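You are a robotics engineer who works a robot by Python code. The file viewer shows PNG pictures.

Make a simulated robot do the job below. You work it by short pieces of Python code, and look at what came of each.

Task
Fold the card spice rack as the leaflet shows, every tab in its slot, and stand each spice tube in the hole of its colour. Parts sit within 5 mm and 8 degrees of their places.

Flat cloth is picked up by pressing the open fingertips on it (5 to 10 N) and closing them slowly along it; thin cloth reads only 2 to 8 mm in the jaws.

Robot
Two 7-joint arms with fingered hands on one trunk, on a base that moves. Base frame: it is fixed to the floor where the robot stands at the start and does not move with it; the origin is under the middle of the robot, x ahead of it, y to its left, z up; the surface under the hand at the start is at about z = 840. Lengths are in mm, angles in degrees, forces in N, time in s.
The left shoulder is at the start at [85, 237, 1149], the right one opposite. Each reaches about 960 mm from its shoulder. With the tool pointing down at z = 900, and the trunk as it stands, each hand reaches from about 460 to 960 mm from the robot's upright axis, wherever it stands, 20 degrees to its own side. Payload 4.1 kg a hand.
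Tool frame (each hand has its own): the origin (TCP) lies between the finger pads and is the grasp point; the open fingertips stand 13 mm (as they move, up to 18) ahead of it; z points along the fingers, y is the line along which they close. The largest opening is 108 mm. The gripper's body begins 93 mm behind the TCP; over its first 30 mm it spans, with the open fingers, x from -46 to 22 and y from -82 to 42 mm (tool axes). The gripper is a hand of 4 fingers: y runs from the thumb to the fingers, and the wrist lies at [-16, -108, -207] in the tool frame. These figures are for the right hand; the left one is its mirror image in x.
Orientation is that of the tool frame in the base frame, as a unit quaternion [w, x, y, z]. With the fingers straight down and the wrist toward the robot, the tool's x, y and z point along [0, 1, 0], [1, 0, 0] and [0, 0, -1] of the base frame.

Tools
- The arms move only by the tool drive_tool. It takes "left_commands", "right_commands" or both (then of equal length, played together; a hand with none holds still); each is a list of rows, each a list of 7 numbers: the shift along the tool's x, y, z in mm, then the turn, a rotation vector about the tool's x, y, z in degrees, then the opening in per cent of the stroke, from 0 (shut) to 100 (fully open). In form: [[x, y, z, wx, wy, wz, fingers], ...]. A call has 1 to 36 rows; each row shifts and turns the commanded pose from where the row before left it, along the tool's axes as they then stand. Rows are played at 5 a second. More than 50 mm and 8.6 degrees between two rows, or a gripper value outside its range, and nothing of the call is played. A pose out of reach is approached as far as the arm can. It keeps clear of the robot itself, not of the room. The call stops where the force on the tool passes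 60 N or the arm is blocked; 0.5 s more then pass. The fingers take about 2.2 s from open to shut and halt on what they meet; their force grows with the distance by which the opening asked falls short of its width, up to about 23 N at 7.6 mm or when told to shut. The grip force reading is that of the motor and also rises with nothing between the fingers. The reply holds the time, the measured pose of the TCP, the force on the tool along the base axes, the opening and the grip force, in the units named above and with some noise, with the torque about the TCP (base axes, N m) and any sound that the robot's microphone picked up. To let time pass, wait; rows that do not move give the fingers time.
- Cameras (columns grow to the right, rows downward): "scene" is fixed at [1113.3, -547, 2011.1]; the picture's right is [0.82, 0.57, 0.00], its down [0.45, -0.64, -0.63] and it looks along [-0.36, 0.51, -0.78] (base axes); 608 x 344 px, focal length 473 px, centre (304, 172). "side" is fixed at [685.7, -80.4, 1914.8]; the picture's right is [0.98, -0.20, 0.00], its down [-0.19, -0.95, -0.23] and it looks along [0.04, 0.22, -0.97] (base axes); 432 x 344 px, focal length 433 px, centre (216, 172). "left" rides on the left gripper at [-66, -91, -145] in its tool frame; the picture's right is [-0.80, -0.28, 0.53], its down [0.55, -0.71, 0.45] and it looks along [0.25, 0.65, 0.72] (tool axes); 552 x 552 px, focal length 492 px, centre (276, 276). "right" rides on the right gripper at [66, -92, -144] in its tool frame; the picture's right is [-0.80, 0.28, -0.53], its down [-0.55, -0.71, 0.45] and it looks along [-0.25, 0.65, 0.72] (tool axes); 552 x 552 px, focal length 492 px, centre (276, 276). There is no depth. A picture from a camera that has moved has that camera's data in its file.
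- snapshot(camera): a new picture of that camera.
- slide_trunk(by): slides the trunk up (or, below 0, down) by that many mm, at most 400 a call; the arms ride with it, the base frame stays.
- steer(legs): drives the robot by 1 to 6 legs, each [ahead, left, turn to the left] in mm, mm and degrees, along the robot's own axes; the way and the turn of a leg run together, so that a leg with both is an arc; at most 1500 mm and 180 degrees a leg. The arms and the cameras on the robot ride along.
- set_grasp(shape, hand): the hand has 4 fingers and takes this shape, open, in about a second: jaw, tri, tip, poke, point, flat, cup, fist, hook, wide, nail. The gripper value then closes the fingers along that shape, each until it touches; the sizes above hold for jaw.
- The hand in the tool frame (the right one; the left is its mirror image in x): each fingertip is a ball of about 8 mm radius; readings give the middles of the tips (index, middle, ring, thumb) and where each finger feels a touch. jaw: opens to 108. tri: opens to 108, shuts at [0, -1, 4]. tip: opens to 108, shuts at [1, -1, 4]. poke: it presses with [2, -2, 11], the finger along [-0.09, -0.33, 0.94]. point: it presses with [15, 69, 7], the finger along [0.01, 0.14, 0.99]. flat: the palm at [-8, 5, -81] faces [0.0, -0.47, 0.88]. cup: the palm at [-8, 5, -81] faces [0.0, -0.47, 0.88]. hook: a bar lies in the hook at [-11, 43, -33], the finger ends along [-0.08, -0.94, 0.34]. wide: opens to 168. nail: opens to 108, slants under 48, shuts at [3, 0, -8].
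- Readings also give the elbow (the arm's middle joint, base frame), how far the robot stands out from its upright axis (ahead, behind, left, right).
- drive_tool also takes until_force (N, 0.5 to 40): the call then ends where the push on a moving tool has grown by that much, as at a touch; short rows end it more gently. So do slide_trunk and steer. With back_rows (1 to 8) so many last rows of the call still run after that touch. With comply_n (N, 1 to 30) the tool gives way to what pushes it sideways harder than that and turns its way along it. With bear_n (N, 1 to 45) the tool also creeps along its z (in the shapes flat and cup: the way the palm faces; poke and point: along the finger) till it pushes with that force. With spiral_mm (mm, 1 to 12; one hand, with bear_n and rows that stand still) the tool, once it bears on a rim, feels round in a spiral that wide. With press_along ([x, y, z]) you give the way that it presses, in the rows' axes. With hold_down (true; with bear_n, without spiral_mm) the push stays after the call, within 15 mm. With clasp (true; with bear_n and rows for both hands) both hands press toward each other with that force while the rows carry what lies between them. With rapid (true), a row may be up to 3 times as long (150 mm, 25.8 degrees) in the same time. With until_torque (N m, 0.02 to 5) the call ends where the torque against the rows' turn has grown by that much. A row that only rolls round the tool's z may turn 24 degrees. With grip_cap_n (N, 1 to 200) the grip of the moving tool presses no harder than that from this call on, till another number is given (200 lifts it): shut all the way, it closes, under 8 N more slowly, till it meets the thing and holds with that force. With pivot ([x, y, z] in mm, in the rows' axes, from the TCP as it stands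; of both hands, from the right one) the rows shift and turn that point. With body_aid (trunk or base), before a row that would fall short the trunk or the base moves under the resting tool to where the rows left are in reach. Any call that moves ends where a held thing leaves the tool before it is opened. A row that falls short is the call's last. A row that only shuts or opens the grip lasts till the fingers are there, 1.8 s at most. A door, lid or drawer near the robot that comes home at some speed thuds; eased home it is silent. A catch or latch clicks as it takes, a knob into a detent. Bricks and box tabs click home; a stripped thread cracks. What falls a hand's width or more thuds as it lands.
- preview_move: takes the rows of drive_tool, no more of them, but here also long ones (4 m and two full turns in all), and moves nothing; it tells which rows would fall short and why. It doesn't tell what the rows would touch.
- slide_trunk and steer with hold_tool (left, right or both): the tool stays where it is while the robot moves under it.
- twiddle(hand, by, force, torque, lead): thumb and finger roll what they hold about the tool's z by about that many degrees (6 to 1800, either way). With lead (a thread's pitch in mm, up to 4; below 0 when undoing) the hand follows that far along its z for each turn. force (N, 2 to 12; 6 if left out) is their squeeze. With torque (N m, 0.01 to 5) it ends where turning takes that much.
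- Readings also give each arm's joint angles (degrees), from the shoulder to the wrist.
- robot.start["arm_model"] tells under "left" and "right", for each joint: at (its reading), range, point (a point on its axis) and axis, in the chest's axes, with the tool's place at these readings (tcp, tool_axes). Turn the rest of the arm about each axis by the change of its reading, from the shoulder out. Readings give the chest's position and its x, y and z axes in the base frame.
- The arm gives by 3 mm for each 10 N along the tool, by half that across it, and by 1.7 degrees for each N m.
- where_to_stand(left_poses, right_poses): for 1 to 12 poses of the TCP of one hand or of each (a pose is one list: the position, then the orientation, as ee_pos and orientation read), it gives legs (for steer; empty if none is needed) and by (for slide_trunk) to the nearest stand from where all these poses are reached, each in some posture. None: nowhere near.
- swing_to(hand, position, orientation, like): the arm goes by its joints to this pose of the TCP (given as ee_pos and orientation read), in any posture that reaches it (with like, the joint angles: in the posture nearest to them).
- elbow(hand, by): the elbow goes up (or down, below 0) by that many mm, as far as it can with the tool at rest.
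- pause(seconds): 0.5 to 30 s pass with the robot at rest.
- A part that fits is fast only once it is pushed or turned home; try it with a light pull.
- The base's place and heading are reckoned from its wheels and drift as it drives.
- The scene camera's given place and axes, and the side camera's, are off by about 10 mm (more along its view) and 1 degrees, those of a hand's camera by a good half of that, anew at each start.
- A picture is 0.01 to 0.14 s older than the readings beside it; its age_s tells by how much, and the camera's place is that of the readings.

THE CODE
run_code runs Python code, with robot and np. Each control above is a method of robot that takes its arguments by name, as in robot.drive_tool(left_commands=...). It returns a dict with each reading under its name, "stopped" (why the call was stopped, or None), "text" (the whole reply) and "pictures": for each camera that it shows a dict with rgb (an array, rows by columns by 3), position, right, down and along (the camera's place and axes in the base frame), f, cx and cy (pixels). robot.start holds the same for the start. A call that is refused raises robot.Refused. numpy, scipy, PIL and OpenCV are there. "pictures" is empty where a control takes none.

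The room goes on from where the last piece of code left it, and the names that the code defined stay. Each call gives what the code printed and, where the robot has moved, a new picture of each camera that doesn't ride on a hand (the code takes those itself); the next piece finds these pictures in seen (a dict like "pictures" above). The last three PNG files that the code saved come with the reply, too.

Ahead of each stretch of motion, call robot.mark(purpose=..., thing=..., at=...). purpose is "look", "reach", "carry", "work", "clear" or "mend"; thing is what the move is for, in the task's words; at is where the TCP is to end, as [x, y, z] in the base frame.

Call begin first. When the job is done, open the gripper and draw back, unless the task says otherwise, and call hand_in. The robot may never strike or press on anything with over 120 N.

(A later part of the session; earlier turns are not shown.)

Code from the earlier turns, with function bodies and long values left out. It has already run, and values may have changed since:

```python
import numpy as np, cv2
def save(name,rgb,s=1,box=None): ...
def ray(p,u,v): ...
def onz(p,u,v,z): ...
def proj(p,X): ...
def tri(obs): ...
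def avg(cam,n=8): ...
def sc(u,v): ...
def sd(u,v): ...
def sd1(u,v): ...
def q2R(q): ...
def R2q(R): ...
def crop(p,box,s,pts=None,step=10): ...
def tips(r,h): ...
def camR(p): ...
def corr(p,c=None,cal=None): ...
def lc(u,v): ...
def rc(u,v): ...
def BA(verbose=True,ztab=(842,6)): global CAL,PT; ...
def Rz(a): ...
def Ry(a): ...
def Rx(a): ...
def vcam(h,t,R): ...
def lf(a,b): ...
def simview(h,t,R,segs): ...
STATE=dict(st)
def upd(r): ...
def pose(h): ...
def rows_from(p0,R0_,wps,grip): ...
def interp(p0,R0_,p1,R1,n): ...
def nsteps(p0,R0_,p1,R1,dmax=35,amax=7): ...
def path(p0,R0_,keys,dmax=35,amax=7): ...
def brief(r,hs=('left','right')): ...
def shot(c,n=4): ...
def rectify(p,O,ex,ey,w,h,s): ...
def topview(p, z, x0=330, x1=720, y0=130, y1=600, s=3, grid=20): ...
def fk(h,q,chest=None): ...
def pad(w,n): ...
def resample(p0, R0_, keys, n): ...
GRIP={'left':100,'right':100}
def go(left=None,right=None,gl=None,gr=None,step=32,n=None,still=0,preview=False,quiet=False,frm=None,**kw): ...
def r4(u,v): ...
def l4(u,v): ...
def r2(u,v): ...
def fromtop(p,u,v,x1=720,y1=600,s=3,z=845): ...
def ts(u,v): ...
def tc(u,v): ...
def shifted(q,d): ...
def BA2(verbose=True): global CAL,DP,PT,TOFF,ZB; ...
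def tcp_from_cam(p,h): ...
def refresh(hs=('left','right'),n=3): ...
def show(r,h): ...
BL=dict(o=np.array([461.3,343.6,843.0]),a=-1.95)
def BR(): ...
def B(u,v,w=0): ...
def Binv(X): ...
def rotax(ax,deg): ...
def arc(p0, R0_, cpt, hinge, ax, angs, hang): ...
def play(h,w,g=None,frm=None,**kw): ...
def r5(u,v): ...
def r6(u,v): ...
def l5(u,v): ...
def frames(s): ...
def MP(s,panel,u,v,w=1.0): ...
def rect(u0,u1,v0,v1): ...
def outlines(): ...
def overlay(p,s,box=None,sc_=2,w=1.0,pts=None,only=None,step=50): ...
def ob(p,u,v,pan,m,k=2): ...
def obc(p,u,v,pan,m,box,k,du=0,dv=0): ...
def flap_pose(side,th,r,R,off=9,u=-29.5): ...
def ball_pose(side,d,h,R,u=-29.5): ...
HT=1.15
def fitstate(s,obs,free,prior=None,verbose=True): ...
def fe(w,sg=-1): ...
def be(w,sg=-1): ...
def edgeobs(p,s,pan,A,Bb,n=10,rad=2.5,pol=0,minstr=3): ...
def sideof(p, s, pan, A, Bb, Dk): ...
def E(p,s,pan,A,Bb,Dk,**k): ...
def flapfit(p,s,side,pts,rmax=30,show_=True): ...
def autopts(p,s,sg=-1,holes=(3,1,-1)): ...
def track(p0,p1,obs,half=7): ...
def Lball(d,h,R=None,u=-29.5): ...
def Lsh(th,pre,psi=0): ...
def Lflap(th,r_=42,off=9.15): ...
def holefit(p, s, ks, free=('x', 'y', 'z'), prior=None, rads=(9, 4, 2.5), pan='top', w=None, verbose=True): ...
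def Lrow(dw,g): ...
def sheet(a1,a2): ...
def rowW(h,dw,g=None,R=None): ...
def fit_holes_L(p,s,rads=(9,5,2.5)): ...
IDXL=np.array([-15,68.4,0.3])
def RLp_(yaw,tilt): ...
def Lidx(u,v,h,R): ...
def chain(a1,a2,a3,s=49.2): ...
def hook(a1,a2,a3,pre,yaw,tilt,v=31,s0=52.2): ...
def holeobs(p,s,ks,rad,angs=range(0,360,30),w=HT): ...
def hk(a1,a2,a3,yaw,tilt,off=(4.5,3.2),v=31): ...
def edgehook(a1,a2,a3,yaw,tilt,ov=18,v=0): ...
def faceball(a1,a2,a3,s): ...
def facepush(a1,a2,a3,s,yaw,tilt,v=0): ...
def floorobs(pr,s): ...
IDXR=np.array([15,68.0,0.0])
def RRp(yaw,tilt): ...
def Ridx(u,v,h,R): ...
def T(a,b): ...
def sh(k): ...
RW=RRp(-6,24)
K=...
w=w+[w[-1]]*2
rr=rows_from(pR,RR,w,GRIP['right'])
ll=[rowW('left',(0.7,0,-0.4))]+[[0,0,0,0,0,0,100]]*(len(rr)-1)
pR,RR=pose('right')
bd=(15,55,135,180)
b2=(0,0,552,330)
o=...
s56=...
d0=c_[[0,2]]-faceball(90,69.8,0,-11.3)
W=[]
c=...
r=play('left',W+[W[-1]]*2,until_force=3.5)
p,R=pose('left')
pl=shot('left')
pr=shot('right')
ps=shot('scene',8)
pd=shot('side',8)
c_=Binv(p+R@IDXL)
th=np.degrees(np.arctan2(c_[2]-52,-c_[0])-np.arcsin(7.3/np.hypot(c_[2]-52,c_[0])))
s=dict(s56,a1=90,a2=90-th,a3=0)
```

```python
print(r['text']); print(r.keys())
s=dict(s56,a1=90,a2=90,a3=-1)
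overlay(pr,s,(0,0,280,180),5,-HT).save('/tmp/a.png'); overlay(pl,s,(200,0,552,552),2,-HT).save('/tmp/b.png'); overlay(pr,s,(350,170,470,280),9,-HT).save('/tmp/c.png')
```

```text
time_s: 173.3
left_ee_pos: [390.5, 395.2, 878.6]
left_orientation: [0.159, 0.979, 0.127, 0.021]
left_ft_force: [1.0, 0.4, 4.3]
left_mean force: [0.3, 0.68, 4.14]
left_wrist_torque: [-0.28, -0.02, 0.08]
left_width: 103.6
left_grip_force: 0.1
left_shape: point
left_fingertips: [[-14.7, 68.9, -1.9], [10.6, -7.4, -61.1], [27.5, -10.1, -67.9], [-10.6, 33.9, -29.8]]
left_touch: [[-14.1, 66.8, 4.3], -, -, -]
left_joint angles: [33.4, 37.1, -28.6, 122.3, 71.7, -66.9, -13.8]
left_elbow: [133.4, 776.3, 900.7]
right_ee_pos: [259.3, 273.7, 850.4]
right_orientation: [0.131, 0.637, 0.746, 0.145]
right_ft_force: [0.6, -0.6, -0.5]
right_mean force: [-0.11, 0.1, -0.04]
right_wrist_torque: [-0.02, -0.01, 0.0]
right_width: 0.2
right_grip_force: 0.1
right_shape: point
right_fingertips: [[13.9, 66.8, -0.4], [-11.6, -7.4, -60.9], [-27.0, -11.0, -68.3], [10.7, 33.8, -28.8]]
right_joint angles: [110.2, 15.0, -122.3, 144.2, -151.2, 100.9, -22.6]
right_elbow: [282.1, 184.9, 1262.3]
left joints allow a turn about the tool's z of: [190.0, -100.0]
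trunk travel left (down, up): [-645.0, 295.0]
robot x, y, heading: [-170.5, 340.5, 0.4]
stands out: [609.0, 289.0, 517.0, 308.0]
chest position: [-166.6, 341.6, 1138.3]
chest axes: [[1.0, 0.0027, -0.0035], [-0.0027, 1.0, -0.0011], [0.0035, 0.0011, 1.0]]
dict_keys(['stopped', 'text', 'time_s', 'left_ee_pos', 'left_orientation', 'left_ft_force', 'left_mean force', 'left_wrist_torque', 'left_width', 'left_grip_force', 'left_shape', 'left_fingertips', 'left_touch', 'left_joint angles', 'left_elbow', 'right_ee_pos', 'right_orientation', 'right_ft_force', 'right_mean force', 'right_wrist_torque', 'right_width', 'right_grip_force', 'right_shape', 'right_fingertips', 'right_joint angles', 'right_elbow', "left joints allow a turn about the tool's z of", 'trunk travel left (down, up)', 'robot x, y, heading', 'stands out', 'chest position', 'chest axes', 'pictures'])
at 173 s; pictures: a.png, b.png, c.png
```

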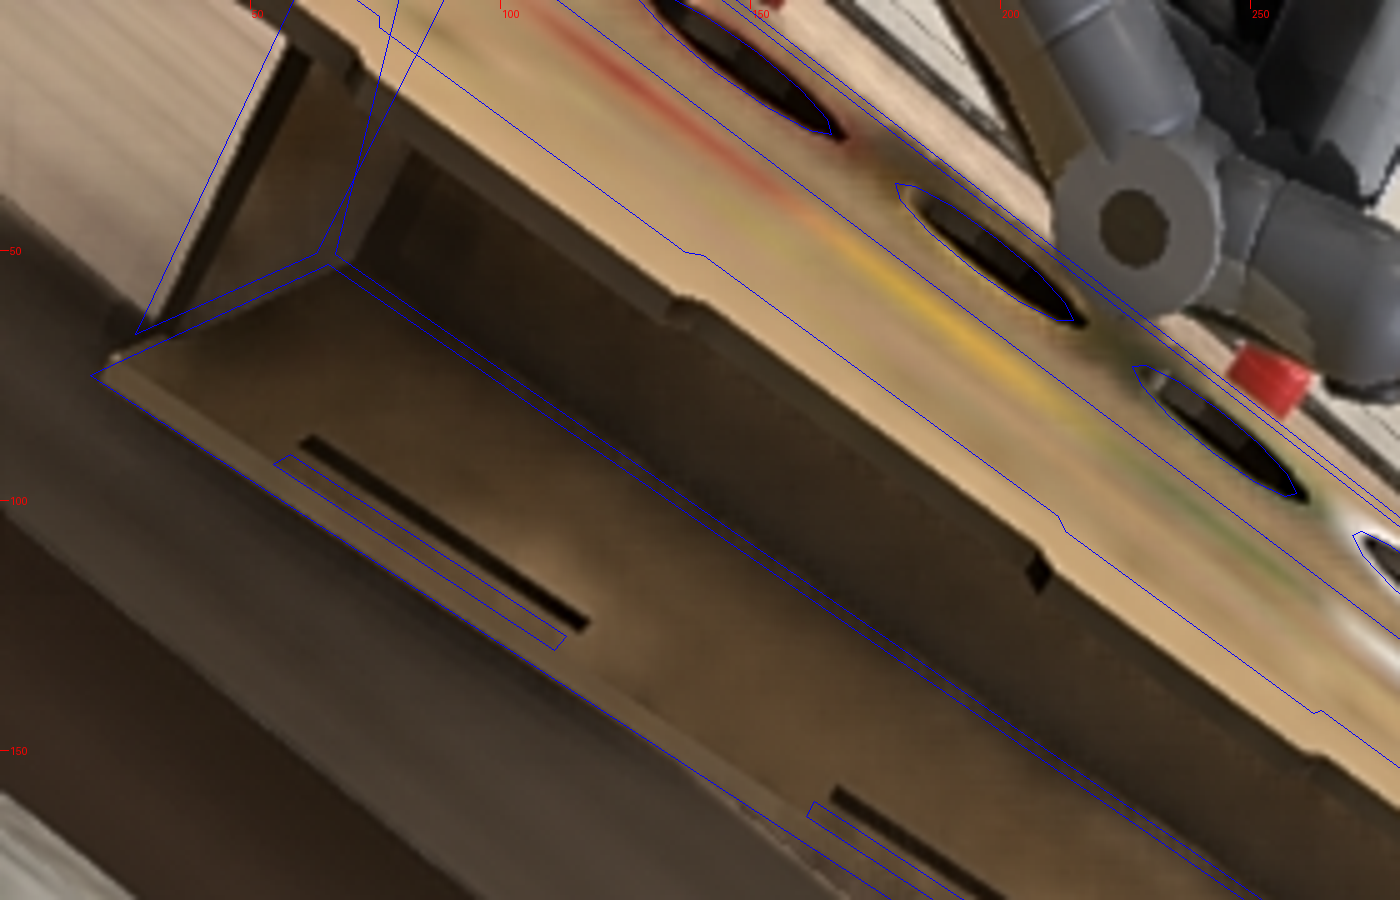

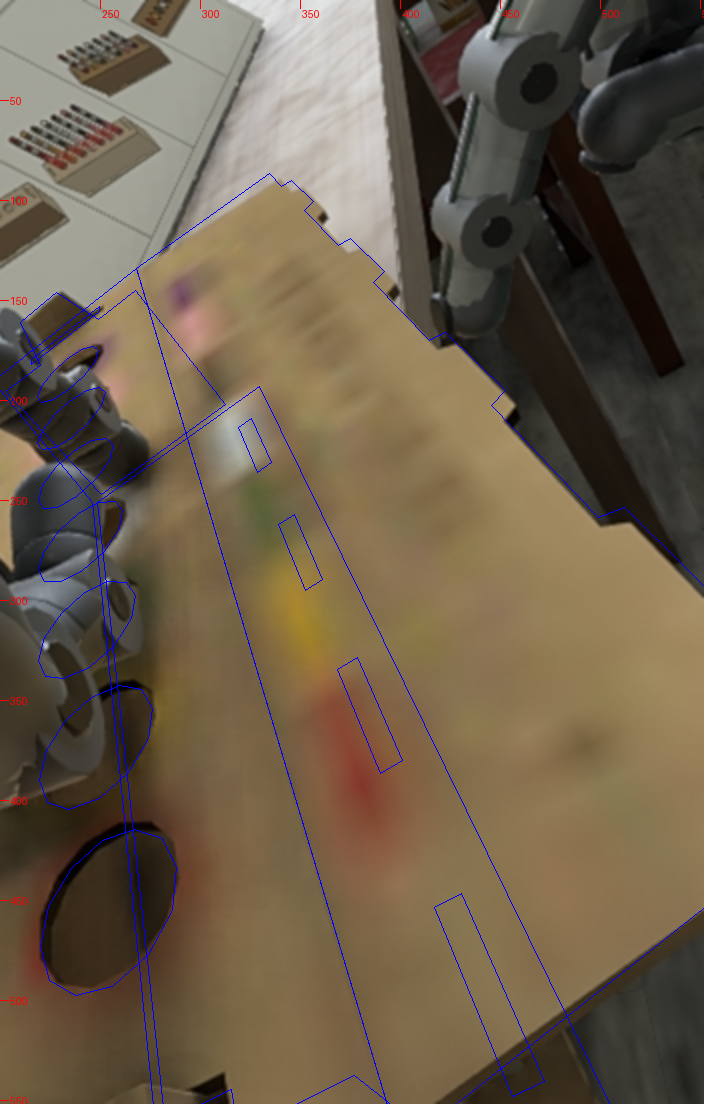

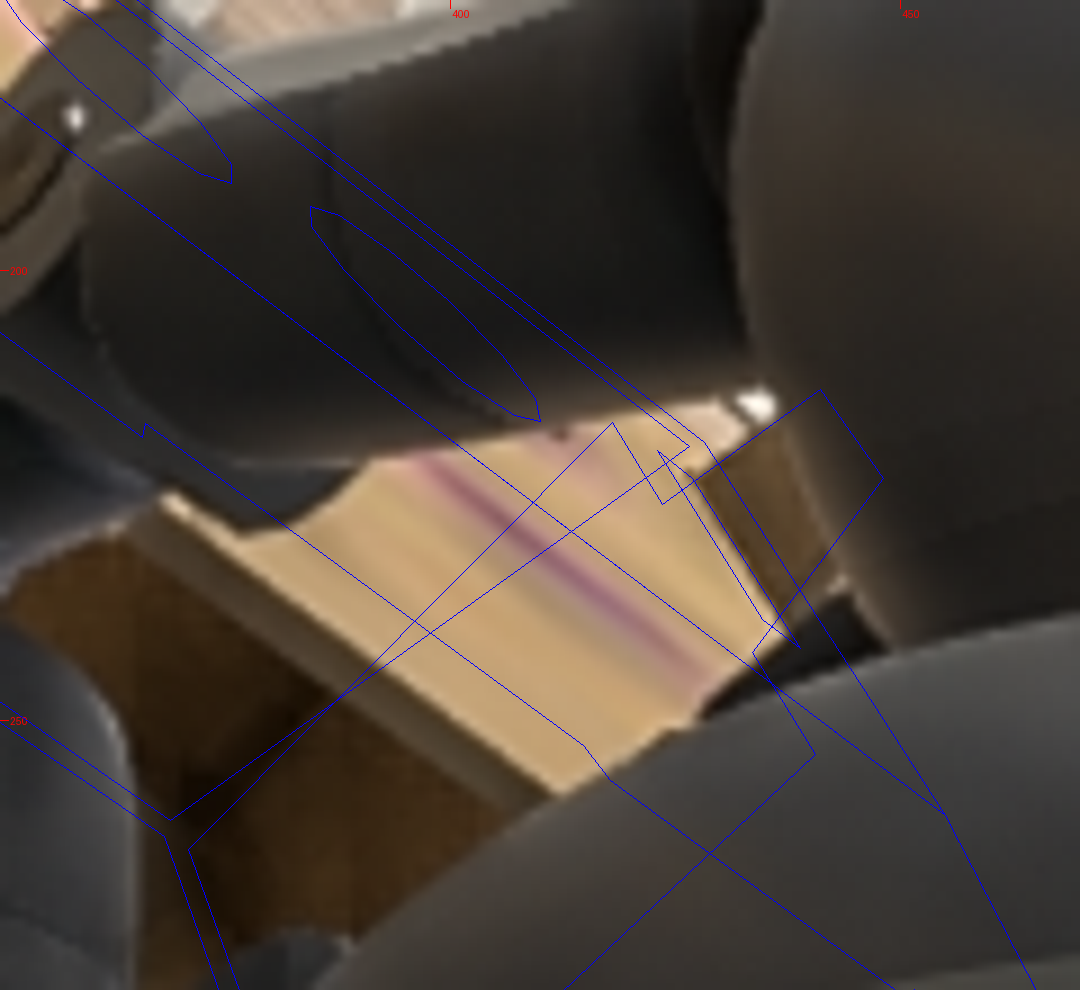

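```python
p,R=pose('left'); dn=[float(x) for x in R.T@np.array([0,0,-1.])]; ZL=[0,0,0,0,0,0,100]
robot.mark(purpose='work',thing='top of the card spice rack (hold it home)',at=[float(x) for x in (p-[0,0,3]).round(0)])
r=upd(robot.drive_tool(left_commands=[rowW('left',(0,0,-2)),ZL,ZL,ZL],bear_n=10,press_along=dn,hold_down=True)); show(r,'left')
print([l for l in r['text'].split('\n') if not l.startswith(('left_','right_'))])
refresh(); p,R=pose('left'); print('L',Binv(p+R@IDXL).round(1))
pr0=pr; pl=shot('left'); pr=shot('right')
s=dict(s56,a1=90,a2=90.5,a3=2)
overlay(pr,s,(0,0,280,180),5,-HT).save('/tmp/a.png'); crop(pl,(200,380,420,552),5).save('/tmp/b.png')
```

```text
left stopped None {'ee_pos': [391.9, 394.7, 876.0], 'orientation': [0.166, 0.978, 0.126, 0.022], 'ft_force': [0.0, 1.5, 9.6], 'mean force': [0.72, 2.23, 8.75], 'still pressing with': 10, 'wrist_torque': [-0.7, 0.01, 0.03], 'width': 0.0, 'grip_force': 0.0, 'fingertips': [[-15.1, 68.6, -0.3], [10.6, -7.4, -61.1], [27.5, -10.1, -67.9], [-10.6, 33.9, -29.8]], 'touch': [[-14.8, 67.1, 4.3], None, None, None]}
['time_s: 174.6', "left joints allow a turn about the tool's z of: [190.0, -100.0]", 'trunk travel left (down, up): [-645.0, 295.0]', 'robot x, y, heading: [-170.5, 340.6, 0.4]', 'stands out: [609.0, 289.0, 517.0, 308.0]', 'chest position: [-168.9, 341.0, 1136.7]', 'chest axes: [[1.0, 0.0028, -0.0029], [-0.0028, 1.0, -0.0014], [0.0029, 0.0014, 1.0]]']
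L [-46.8 -15.   57.6]
at 175 s; pictures: scene, side, a.png, b.png
```

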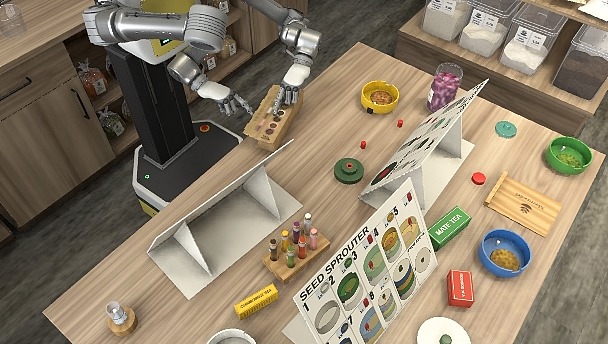

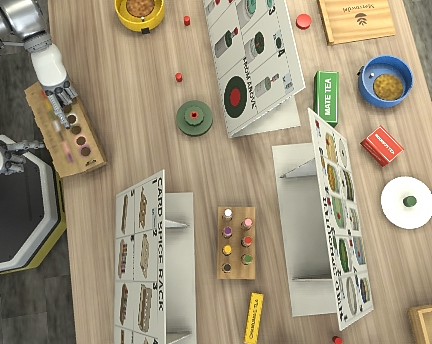

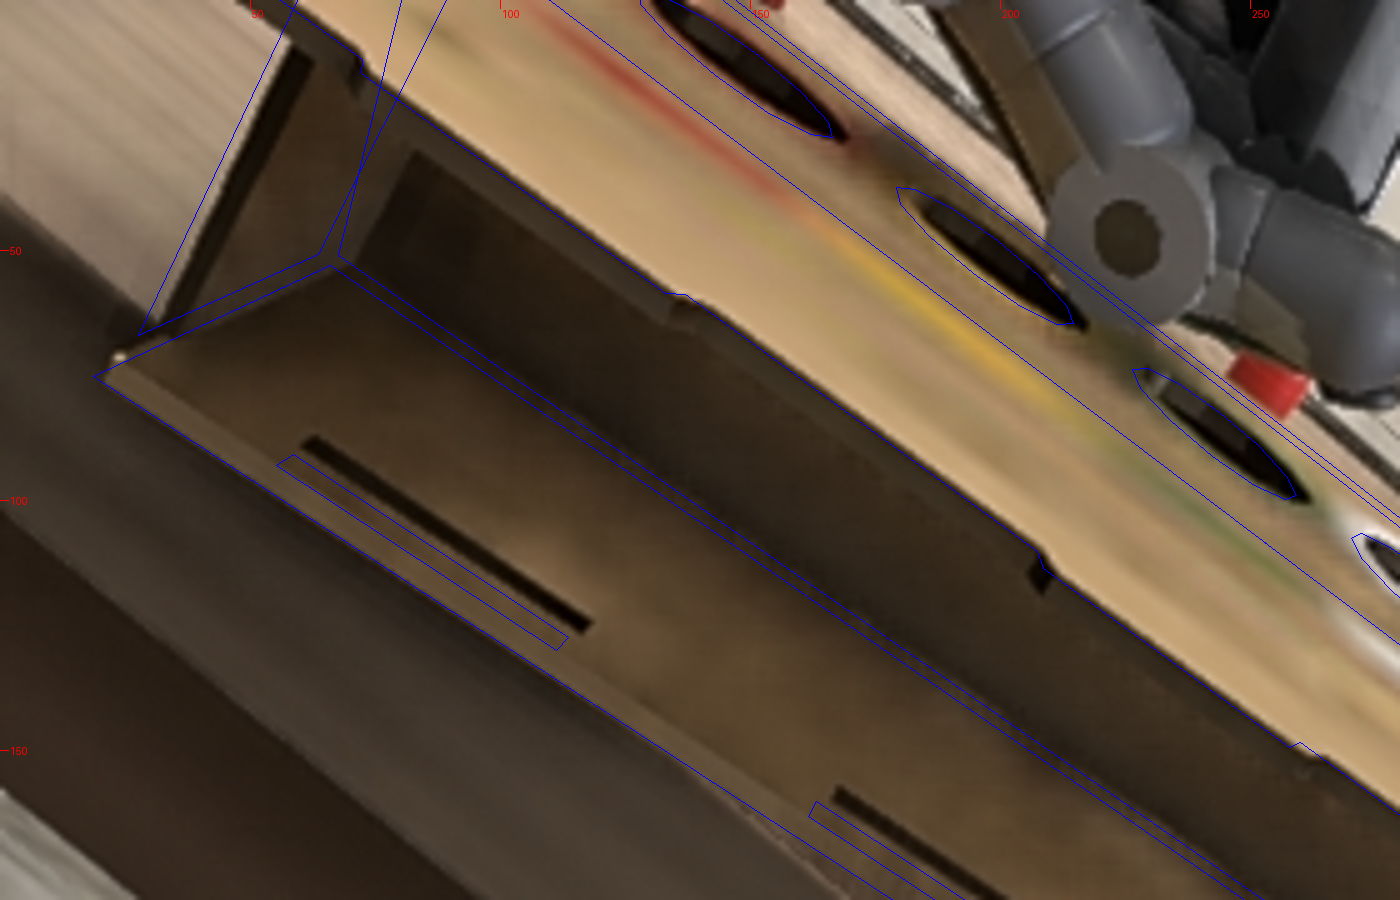

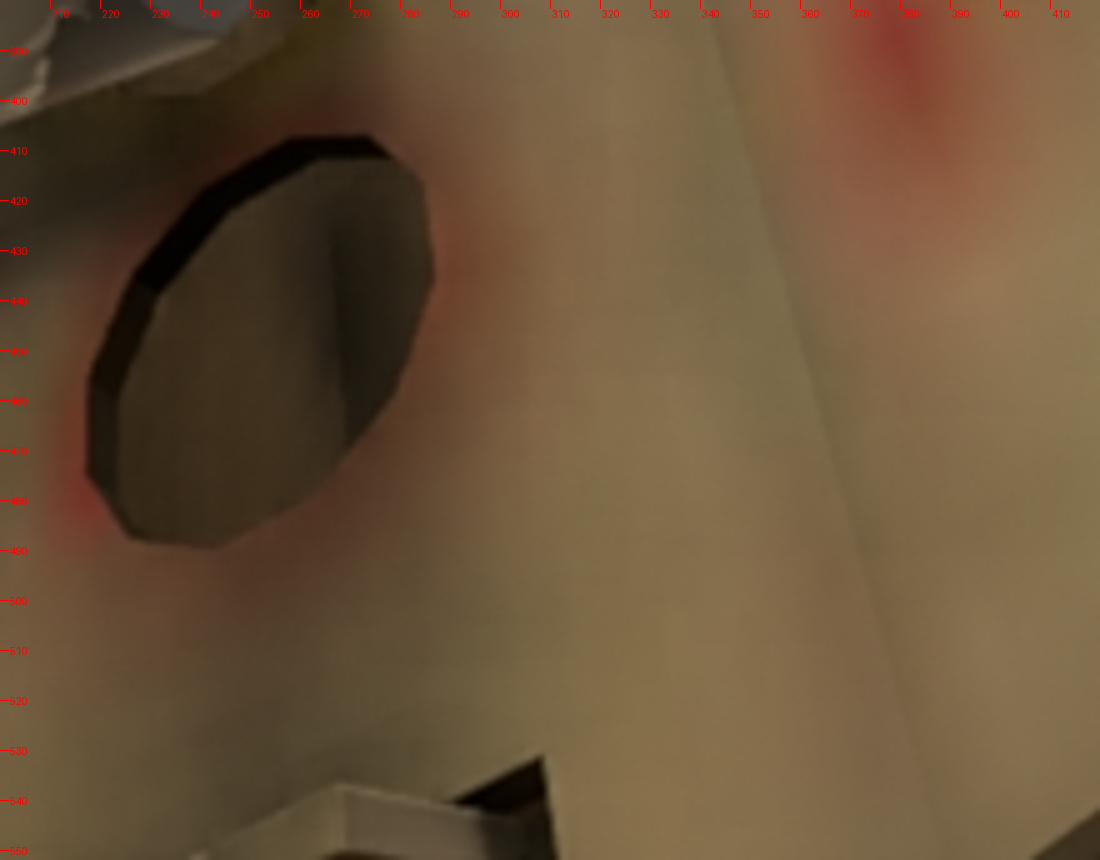

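```python
BL['o']=B(0,-0.8,0)
pR,RR=pose('right'); print(Binv(pR+RR@IDXR).round(1))
RF2=RRp(-3,24); VV=-8
def fw(a3,s_,R_=RF2): c=faceball(90,90.5,a3,s_); return Ridx(c[0],VV,c[1],R_)
K1=[Ridx(-127,-18,62,RRp(-5,24)),Ridx(-118,-13,69,RRp(-4,24)),Ridx(-104,VV,65,RF2)]
K2=[fw(a,s_) for a,s_ in[(4,43),(15,42),(27,40.5),(39,39),(51,37.5),(62,36.5),(71,35.5)]]
for q,Q in K2: print(Binv(q+Q@IDXR).round(1))
w=resample(pR,RR,K1,4)[0]+K2
print(robot.preview_move(right_commands=rows_from(pR,RR,w,GRIP['right']))['text'])
robot.mark(purpose='work',thing='front wall of the card spice rack',at=[float(x) for x in w[-1][0].round(0)])
r=play('right',w+[w[-1]]*2); show(r,'left')
refresh(); p,R=pose('left'); pR,RR=pose('right'); print('L',Binv(p+R@IDXL).round(1),'R',Binv(pR+RR@IDXR).round(1))
pl=shot('left'); pr=shot('right'); pd=shot('side',8)
s=dict(s56,x=BL['o'][0],y=BL['o'][1],a1=90,a2=90.5,a3=71)
overlay(pr,s,(0,0,400,300),3,-HT).save('/tmp/a.png'); overlay(pl,s,(200,0,552,552),2,-HT).save('/tmp/b.png')
```

```text
[-125.2  -21.4   36. ]
[-103.5   -8.    56. ]
[-102.6   -8.    47.9]
[-99.6  -8.   39.8]
[-95.1  -8.   32.8]
[-89.6  -8.   27.1]
[-83.9  -8.   22.8]
[-78.8  -8.   20.3]
right hand would fall short: row 2 (row 2: the arm would meet the robot's body; short by 12.0 mm and 1.0 degrees; another posture of the arm reaches the last pose; with body_aid the robot looks for a place from which the rows are in reach)
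right fingertips at the last pose, as now bent (base frame): [[359.0, 325.0, 861.0], [273.0, 280.0, 887.0], [271.0, 263.0, 892.0], [319.0, 312.0, 874.0]]
right stopped None {'ee_pos': [258.0, 277.9, 864.7], 'orientation': [0.132, 0.633, 0.747, 0.152], 'ft_force': [0.0, 0.1, 0.1], 'wrist_torque': [0.01, 0.01, 0.02], 'width': 0.2, 'grip_force': 0.0, 'fingertips': [[13.9, 66.8, -0.4], [-11.6, -7.4, -60.9], [-27.0, -11.0, -68.3], [10.7, 33.8, -28.8]]}
  !! right hand out of reach, approached as far as the arm can: row 2 (row 2: the arm would meet the robot's body; short by 12.0 mm and 1.0 degrees)
left stopped None {'ee_pos': [391.8, 394.3, 876.0], 'orientation': [0.166, 0.978, 0.126, 0.022], 'ft_force': [0.6, 0.9, 9.2], 'still pressing with': 10, 'wrist_torque': [-0.68, 0.01, 0.05], 'width': 103.6, 'grip_force': 0.0, 'fingertips': [[-15.3, 68.5, -1.3], [10.6, -7.4, -61.1], [27.5, -10.1, -67.9], [-10.6, 33.9, -29.8]], 'touch': [[-14.9, 66.3, 4.1], None, None, None]}
  !! right hand out of reach, approached as far as the arm can: row 2 (row 2: the arm would meet the robot's body; short by 12.0 mm and 1.0 degrees)
L [-47.1 -14.5  57.7] R [-125.3  -17.9   50.1]
at 176 s; pictures: scene, side, a.png, b.png
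```

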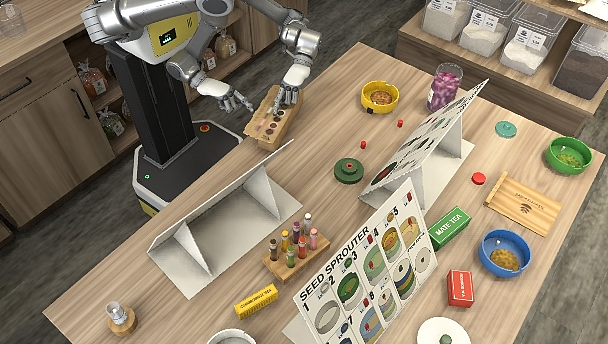

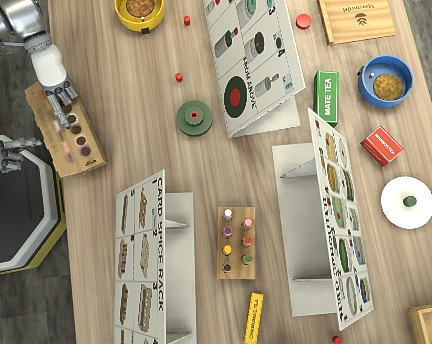

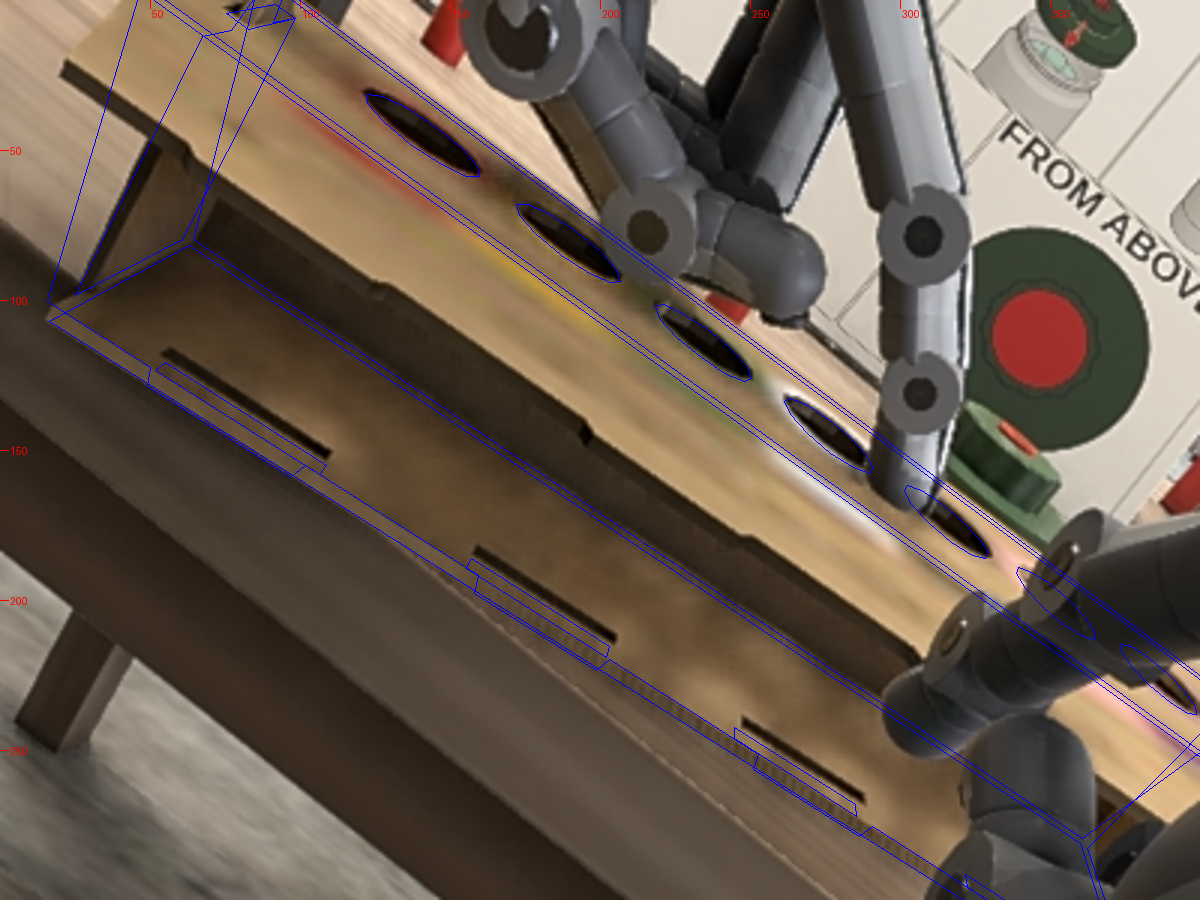

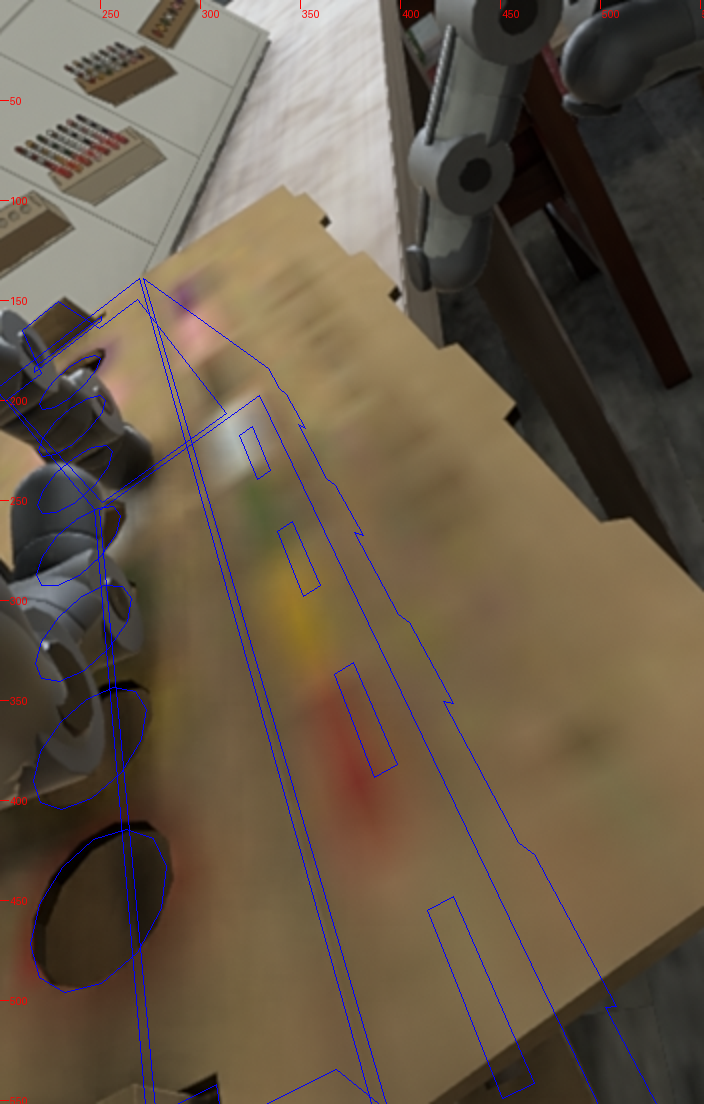

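```python
def okprev(**a):
    t=robot.preview_move(**a)['text']; print(t.split('\n')[0][:230]); return t.startswith('every')
pR,RR=pose('right')
for yaw,tilt in[(-3,24),(-3,18),(-8,18),(3,16),(-3,12)]:
    RF2=RRp(yaw,tilt)
    K1=[Ridx(-120,-16,61,RRp((yaw-5)/2,(tilt+24)/2)),Ridx(-112,-12,65,RF2),Ridx(-104,VV,63,RF2)]
    K2=[fw(a,s_,RF2) for a,s_ in[(4,43),(15,42),(27,40.5),(39,39),(51,37.5),(62,36.5),(71,35.5)]]
    print(yaw,tilt,end=' '); okprev(right_commands=rows_from(pR,RR,K1+K2,GRIP['right']))
```

```text
-3 24 right hand would fall short: row 1 (row 1: the arm would meet the robot's body; short by 12.0 mm and 2.0 degrees; another posture of the arm reaches the last pose; with body_aid the robot looks for a place from which the rows are 
-3 18 right hand would fall short: row 1 (row 1: the arm would meet the robot's body; short by 15.0 mm and 3.0 degrees; another posture of the arm reaches the last pose; with body_aid the robot looks for a place from which the rows are 
-8 18 right hand would fall short: row 1 (row 1: the arm would meet the robot's body; short by 10.0 mm and 2.0 degrees; another posture of the arm reaches the last pose; with body_aid the robot looks for a place from which the rows are 
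3 16 right hand would fall short: row 1, 2 (row 1: joint 4 at its end (1 is at the shoulder); short by 16.0 mm and 6.0 degrees; another posture of the arm reaches the last pose; with body_aid the robot looks for a place from which the 
-3 12 right hand would fall short: row 1, 2 (row 1: the arm would meet the robot's body; short by 18.0 mm and 6.0 degrees; another posture of the arm reaches the last pose; with body_aid the robot looks for a place from which the rows a
at 176 s; pictures: scene, side
```

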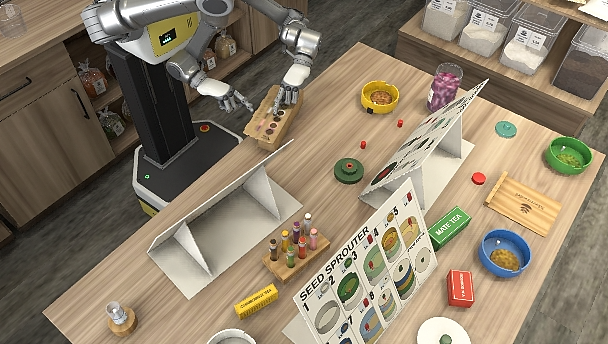

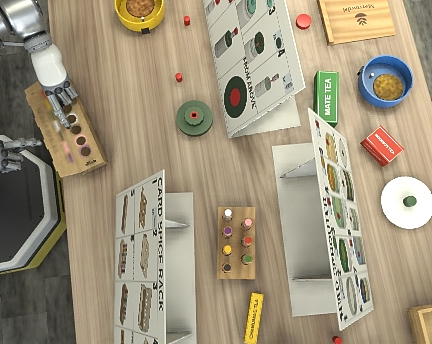

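```python
for yaw,tilt,VV in[(-6,28,-8),(-8,27,-4),(-5,30,-4),(-10,24,0),(-5,26,6)]:
    RF2=RRp(yaw,tilt)
    K1=[Ridx(-123,-14,55,RRp((yaw-5)/2,(tilt+24)/2)),Ridx(-118,(VV-14)/2,62,RF2),Ridx(-111,VV,64,RF2),Ridx(-104,VV,62,RF2)]
    K2=[fw(a,s_,RF2) for a,s_ in[(4,43),(15,42),(27,40.5),(39,39),(51,37.5),(62,36.5),(71,35.5)]]
    print(yaw,tilt,VV,end=' '); okprev(right_commands=rows_from(pR,RR,K1+K2,GRIP['right']))
print(STATE['right_joint angles'])
```

```text
-6 28 -8 every row is in reach
-8 27 -4 every row is in reach
-5 30 -4 every row is in reach
-10 24 0 every row is in reach
-5 26 6 every row is in reach
[122.9, 1.5, -130.0, 144.0, -146.6, 93.8, -3.4]
at 176 s; pictures: scene, side
```

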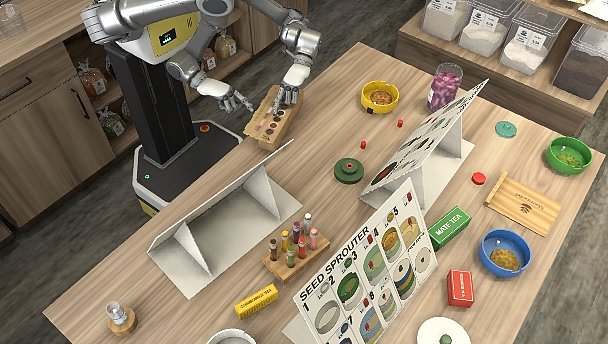

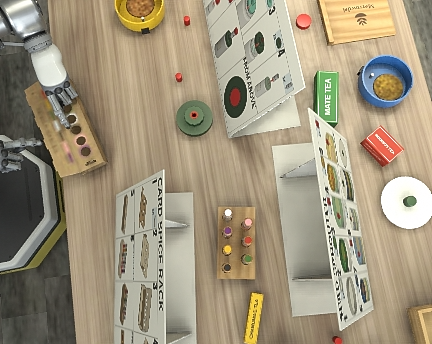

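```python
yaw,tilt,VV=-8,27,-4
RF2=RRp(yaw,tilt)
K1=[Ridx(-123,-14,55,RRp((yaw-5)/2,(tilt+24)/2)),Ridx(-118,(VV-14)/2,62,RF2),Ridx(-111,VV,64,RF2),Ridx(-104,VV,62,RF2)]
K2=[fw(a,s_,RF2) for a,s_ in[(4,43),(15,42),(27,40.5),(39,39),(51,37.5),(62,36.5),(71,35.5)]]
w=K1+K2
robot.mark(purpose='work',thing='front wall of the card spice rack',at=[float(x) for x in w[-1][0].round(0)])
r=play('right',w+[w[-1]]*2); show(r,'left')
refresh(); p,R=pose('left'); pR,RR=pose('right'); print('L',Binv(p+R@IDXL).round(1),'R',Binv(pR+RR@IDXR).round(1))
pl=shot('left'); pr=shot('right'); pd=shot('side',8)
s=dict(s56,x=BL['o'][0],y=BL['o'][1],a1=90,a2=90.5,a3=71)
overlay(pr,s,(0,0,400,300),3,-HT).save('/tmp/a.png'); overlay(pl,s,(200,0,552,552),2,-HT).save('/tmp/b.png')
```

```text
right stopped None {'ee_pos': [300.2, 304.9, 831.2], 'orientation': [0.157, 0.643, 0.729, 0.176], 'ft_force': [-3.6, -0.7, 1.7], 'mean force': [-2.79, -0.55, 2.31], 'wrist_torque': [0.09, -0.13, 0.03], 'width': 103.4, 'grip_force': 0.0, 'fingertips': [[15.1, 63.9, 0.9], [-11.6, -7.4, -60.9], [-27.0, -11.0, -68.3], [10.7, 33.8, -28.8]], 'touch': [[20.2, 70.3, 7.0], None, None, None]}
left stopped None {'ee_pos': [391.7, 394.2, 875.4], 'orientation': [0.165, 0.978, 0.126, 0.022], 'ft_force': [1.0, 1.3, 10.2], 'mean force': [0.69, 0.37, 9.51], 'still pressing with': 10, 'wrist_torque': [-0.7, -0.03, 0.03], 'width': 0.0, 'grip_force': 0.1, 'fingertips': [[-15.3, 68.7, 0.1], [10.6, -7.4, -61.1], [27.5, -10.1, -67.9], [-10.6, 33.9, -29.8]], 'touch': [[-15.1, 65.9, 4.8], None, None, None]}
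L [-46.7 -14.5  57.4] R [-79.4  -4.2  21. ]
at 179 s; pictures: scene, side, a.png, b.png
```

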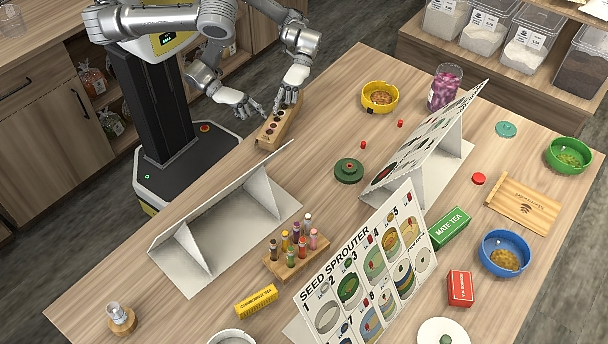

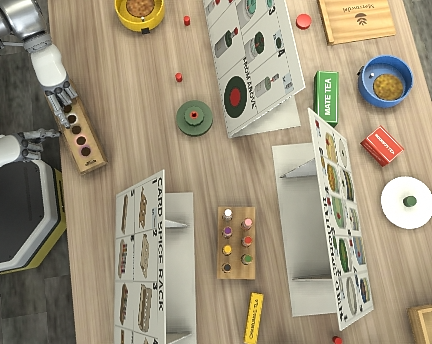

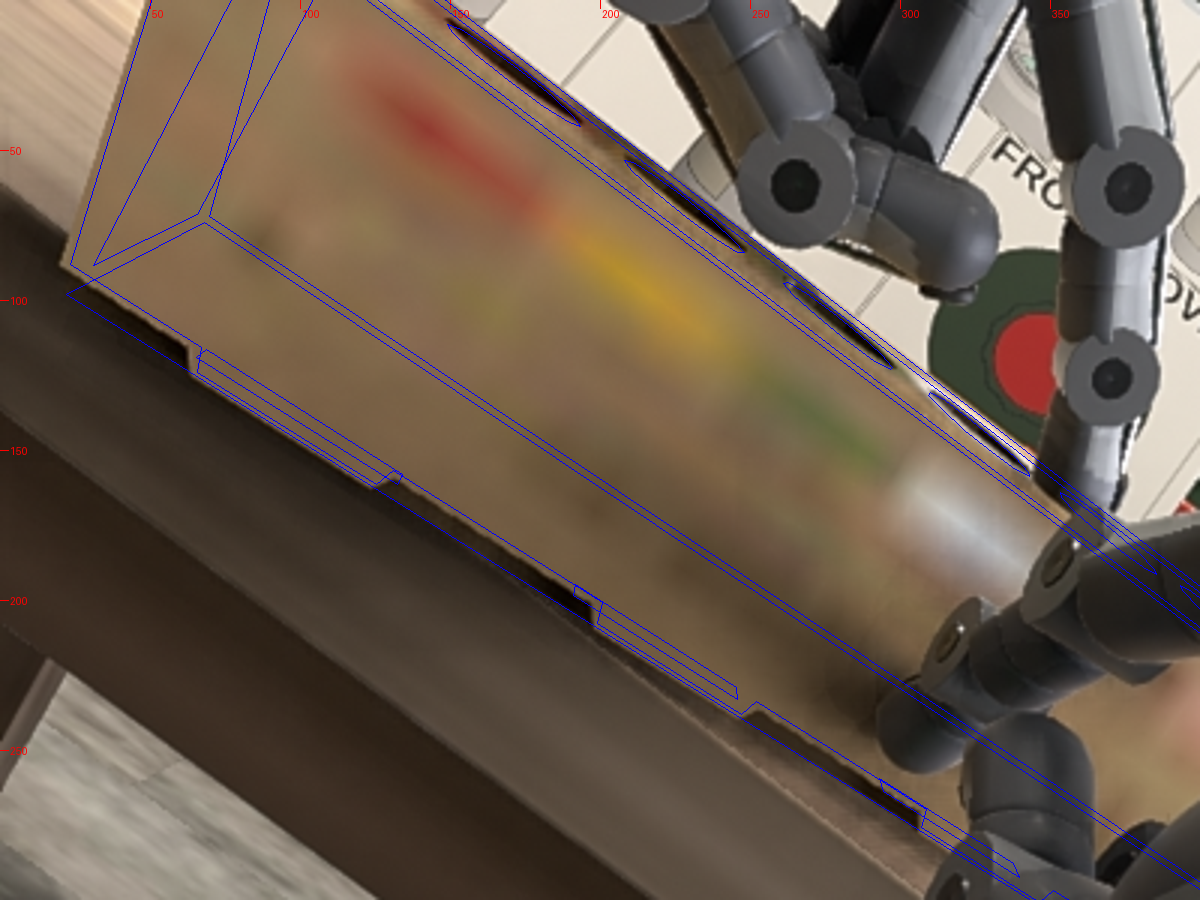

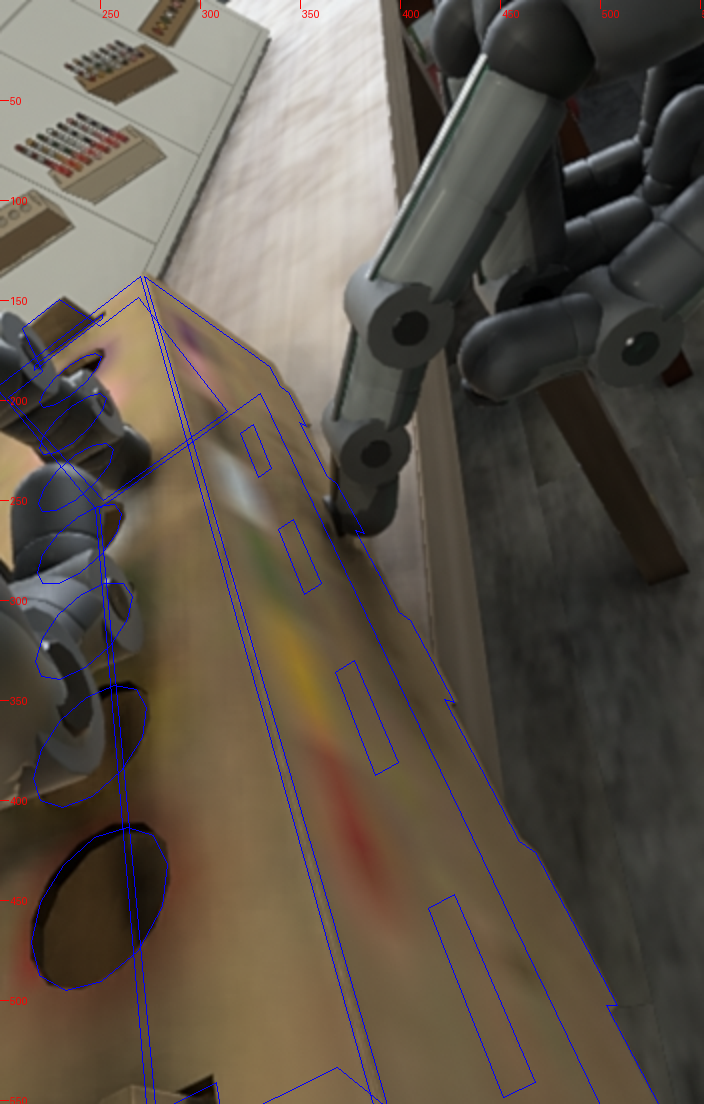

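```python
Z=[0,0,0,0,0,0,GRIP['right']]
rows=[rowW('right',d) for d in[(2.2,0,-0.5),(2.2,0,-0.3),(2.2,0,0),(2,0,0.2),(2,0,0.2),(2,0,0.2)]]+[Z,Z]
robot.mark(purpose='work',thing='front wall of the card spice rack, tabs into the floor slots',at=[float(x) for x in (pR+BR()@np.array([12.6,0,0])).round(0)])
r=upd(robot.drive_tool(right_commands=rows,until_force=5)); show(r,'right'); show(r,'left')
refresh(); p,R=pose('left'); pR,RR=pose('right'); print('L',Binv(p+R@IDXL).round(1),'R',Binv(pR+RR@IDXR).round(1))
pl=shot('left'); pr=shot('right'); pd=shot('side',8)
s=dict(s,a3=85)
overlay(pr,s,(0,40,280,240),5,-HT).save('/tmp/a.png'); overlay(pl,s,(200,100,552,552),3,-HT).save('/tmp/b.png')
```

```text
right stopped stopped in row 6 (right hand): the force on the tool changed by as much as was asked; the commanded pose now lies on the row's line, as far along as the tool got {'ee_pos': [306.4, 307.2, 828.3], 'orientation': [0.156, 0.642, 0.73, 0.174], 'ft_force': [-4.1, -0.4, 0.1], 'wrist_torque': [0.01, -0.09, 0.08], 'width': 103.4, 'grip_force': 0.1, 'fingertips': [[15.2, 68.4, 0.0], [-11.6, -7.4, -60.9], [-27.0, -11.0, -68.3], [10.7, 33.8, -28.8]], 'touch': [[17.5, 74.2, 6.6], None, None, None]}
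left stopped stopped in row 6 (right hand): the force on the tool changed by as much as was asked; the commanded pose now lies on the row's line, as far along as the tool got {'ee_pos': [392.1, 393.5, 877.5], 'orientation': [0.166, 0.977, 0.13, 0.022], 'ft_force': [4.8, 1.2, 9.2], 'still pressing with': 10, 'wrist_torque': [-0.69, 0.0, 0.35], 'width': 103.6, 'grip_force': 0.1, 'fingertips': [[-12.1, 68.0, 0.0], [10.6, -7.4, -61.1], [27.5, -10.1, -67.9], [-10.6, 33.9, -29.8]], 'touch': [[-13.3, 65.8, 4.2], None, None, None]}
L [-45.6 -14.   58.5] R [-72.7  -3.5  18.8]
at 180 s; pictures: scene, side, a.png, b.png
```

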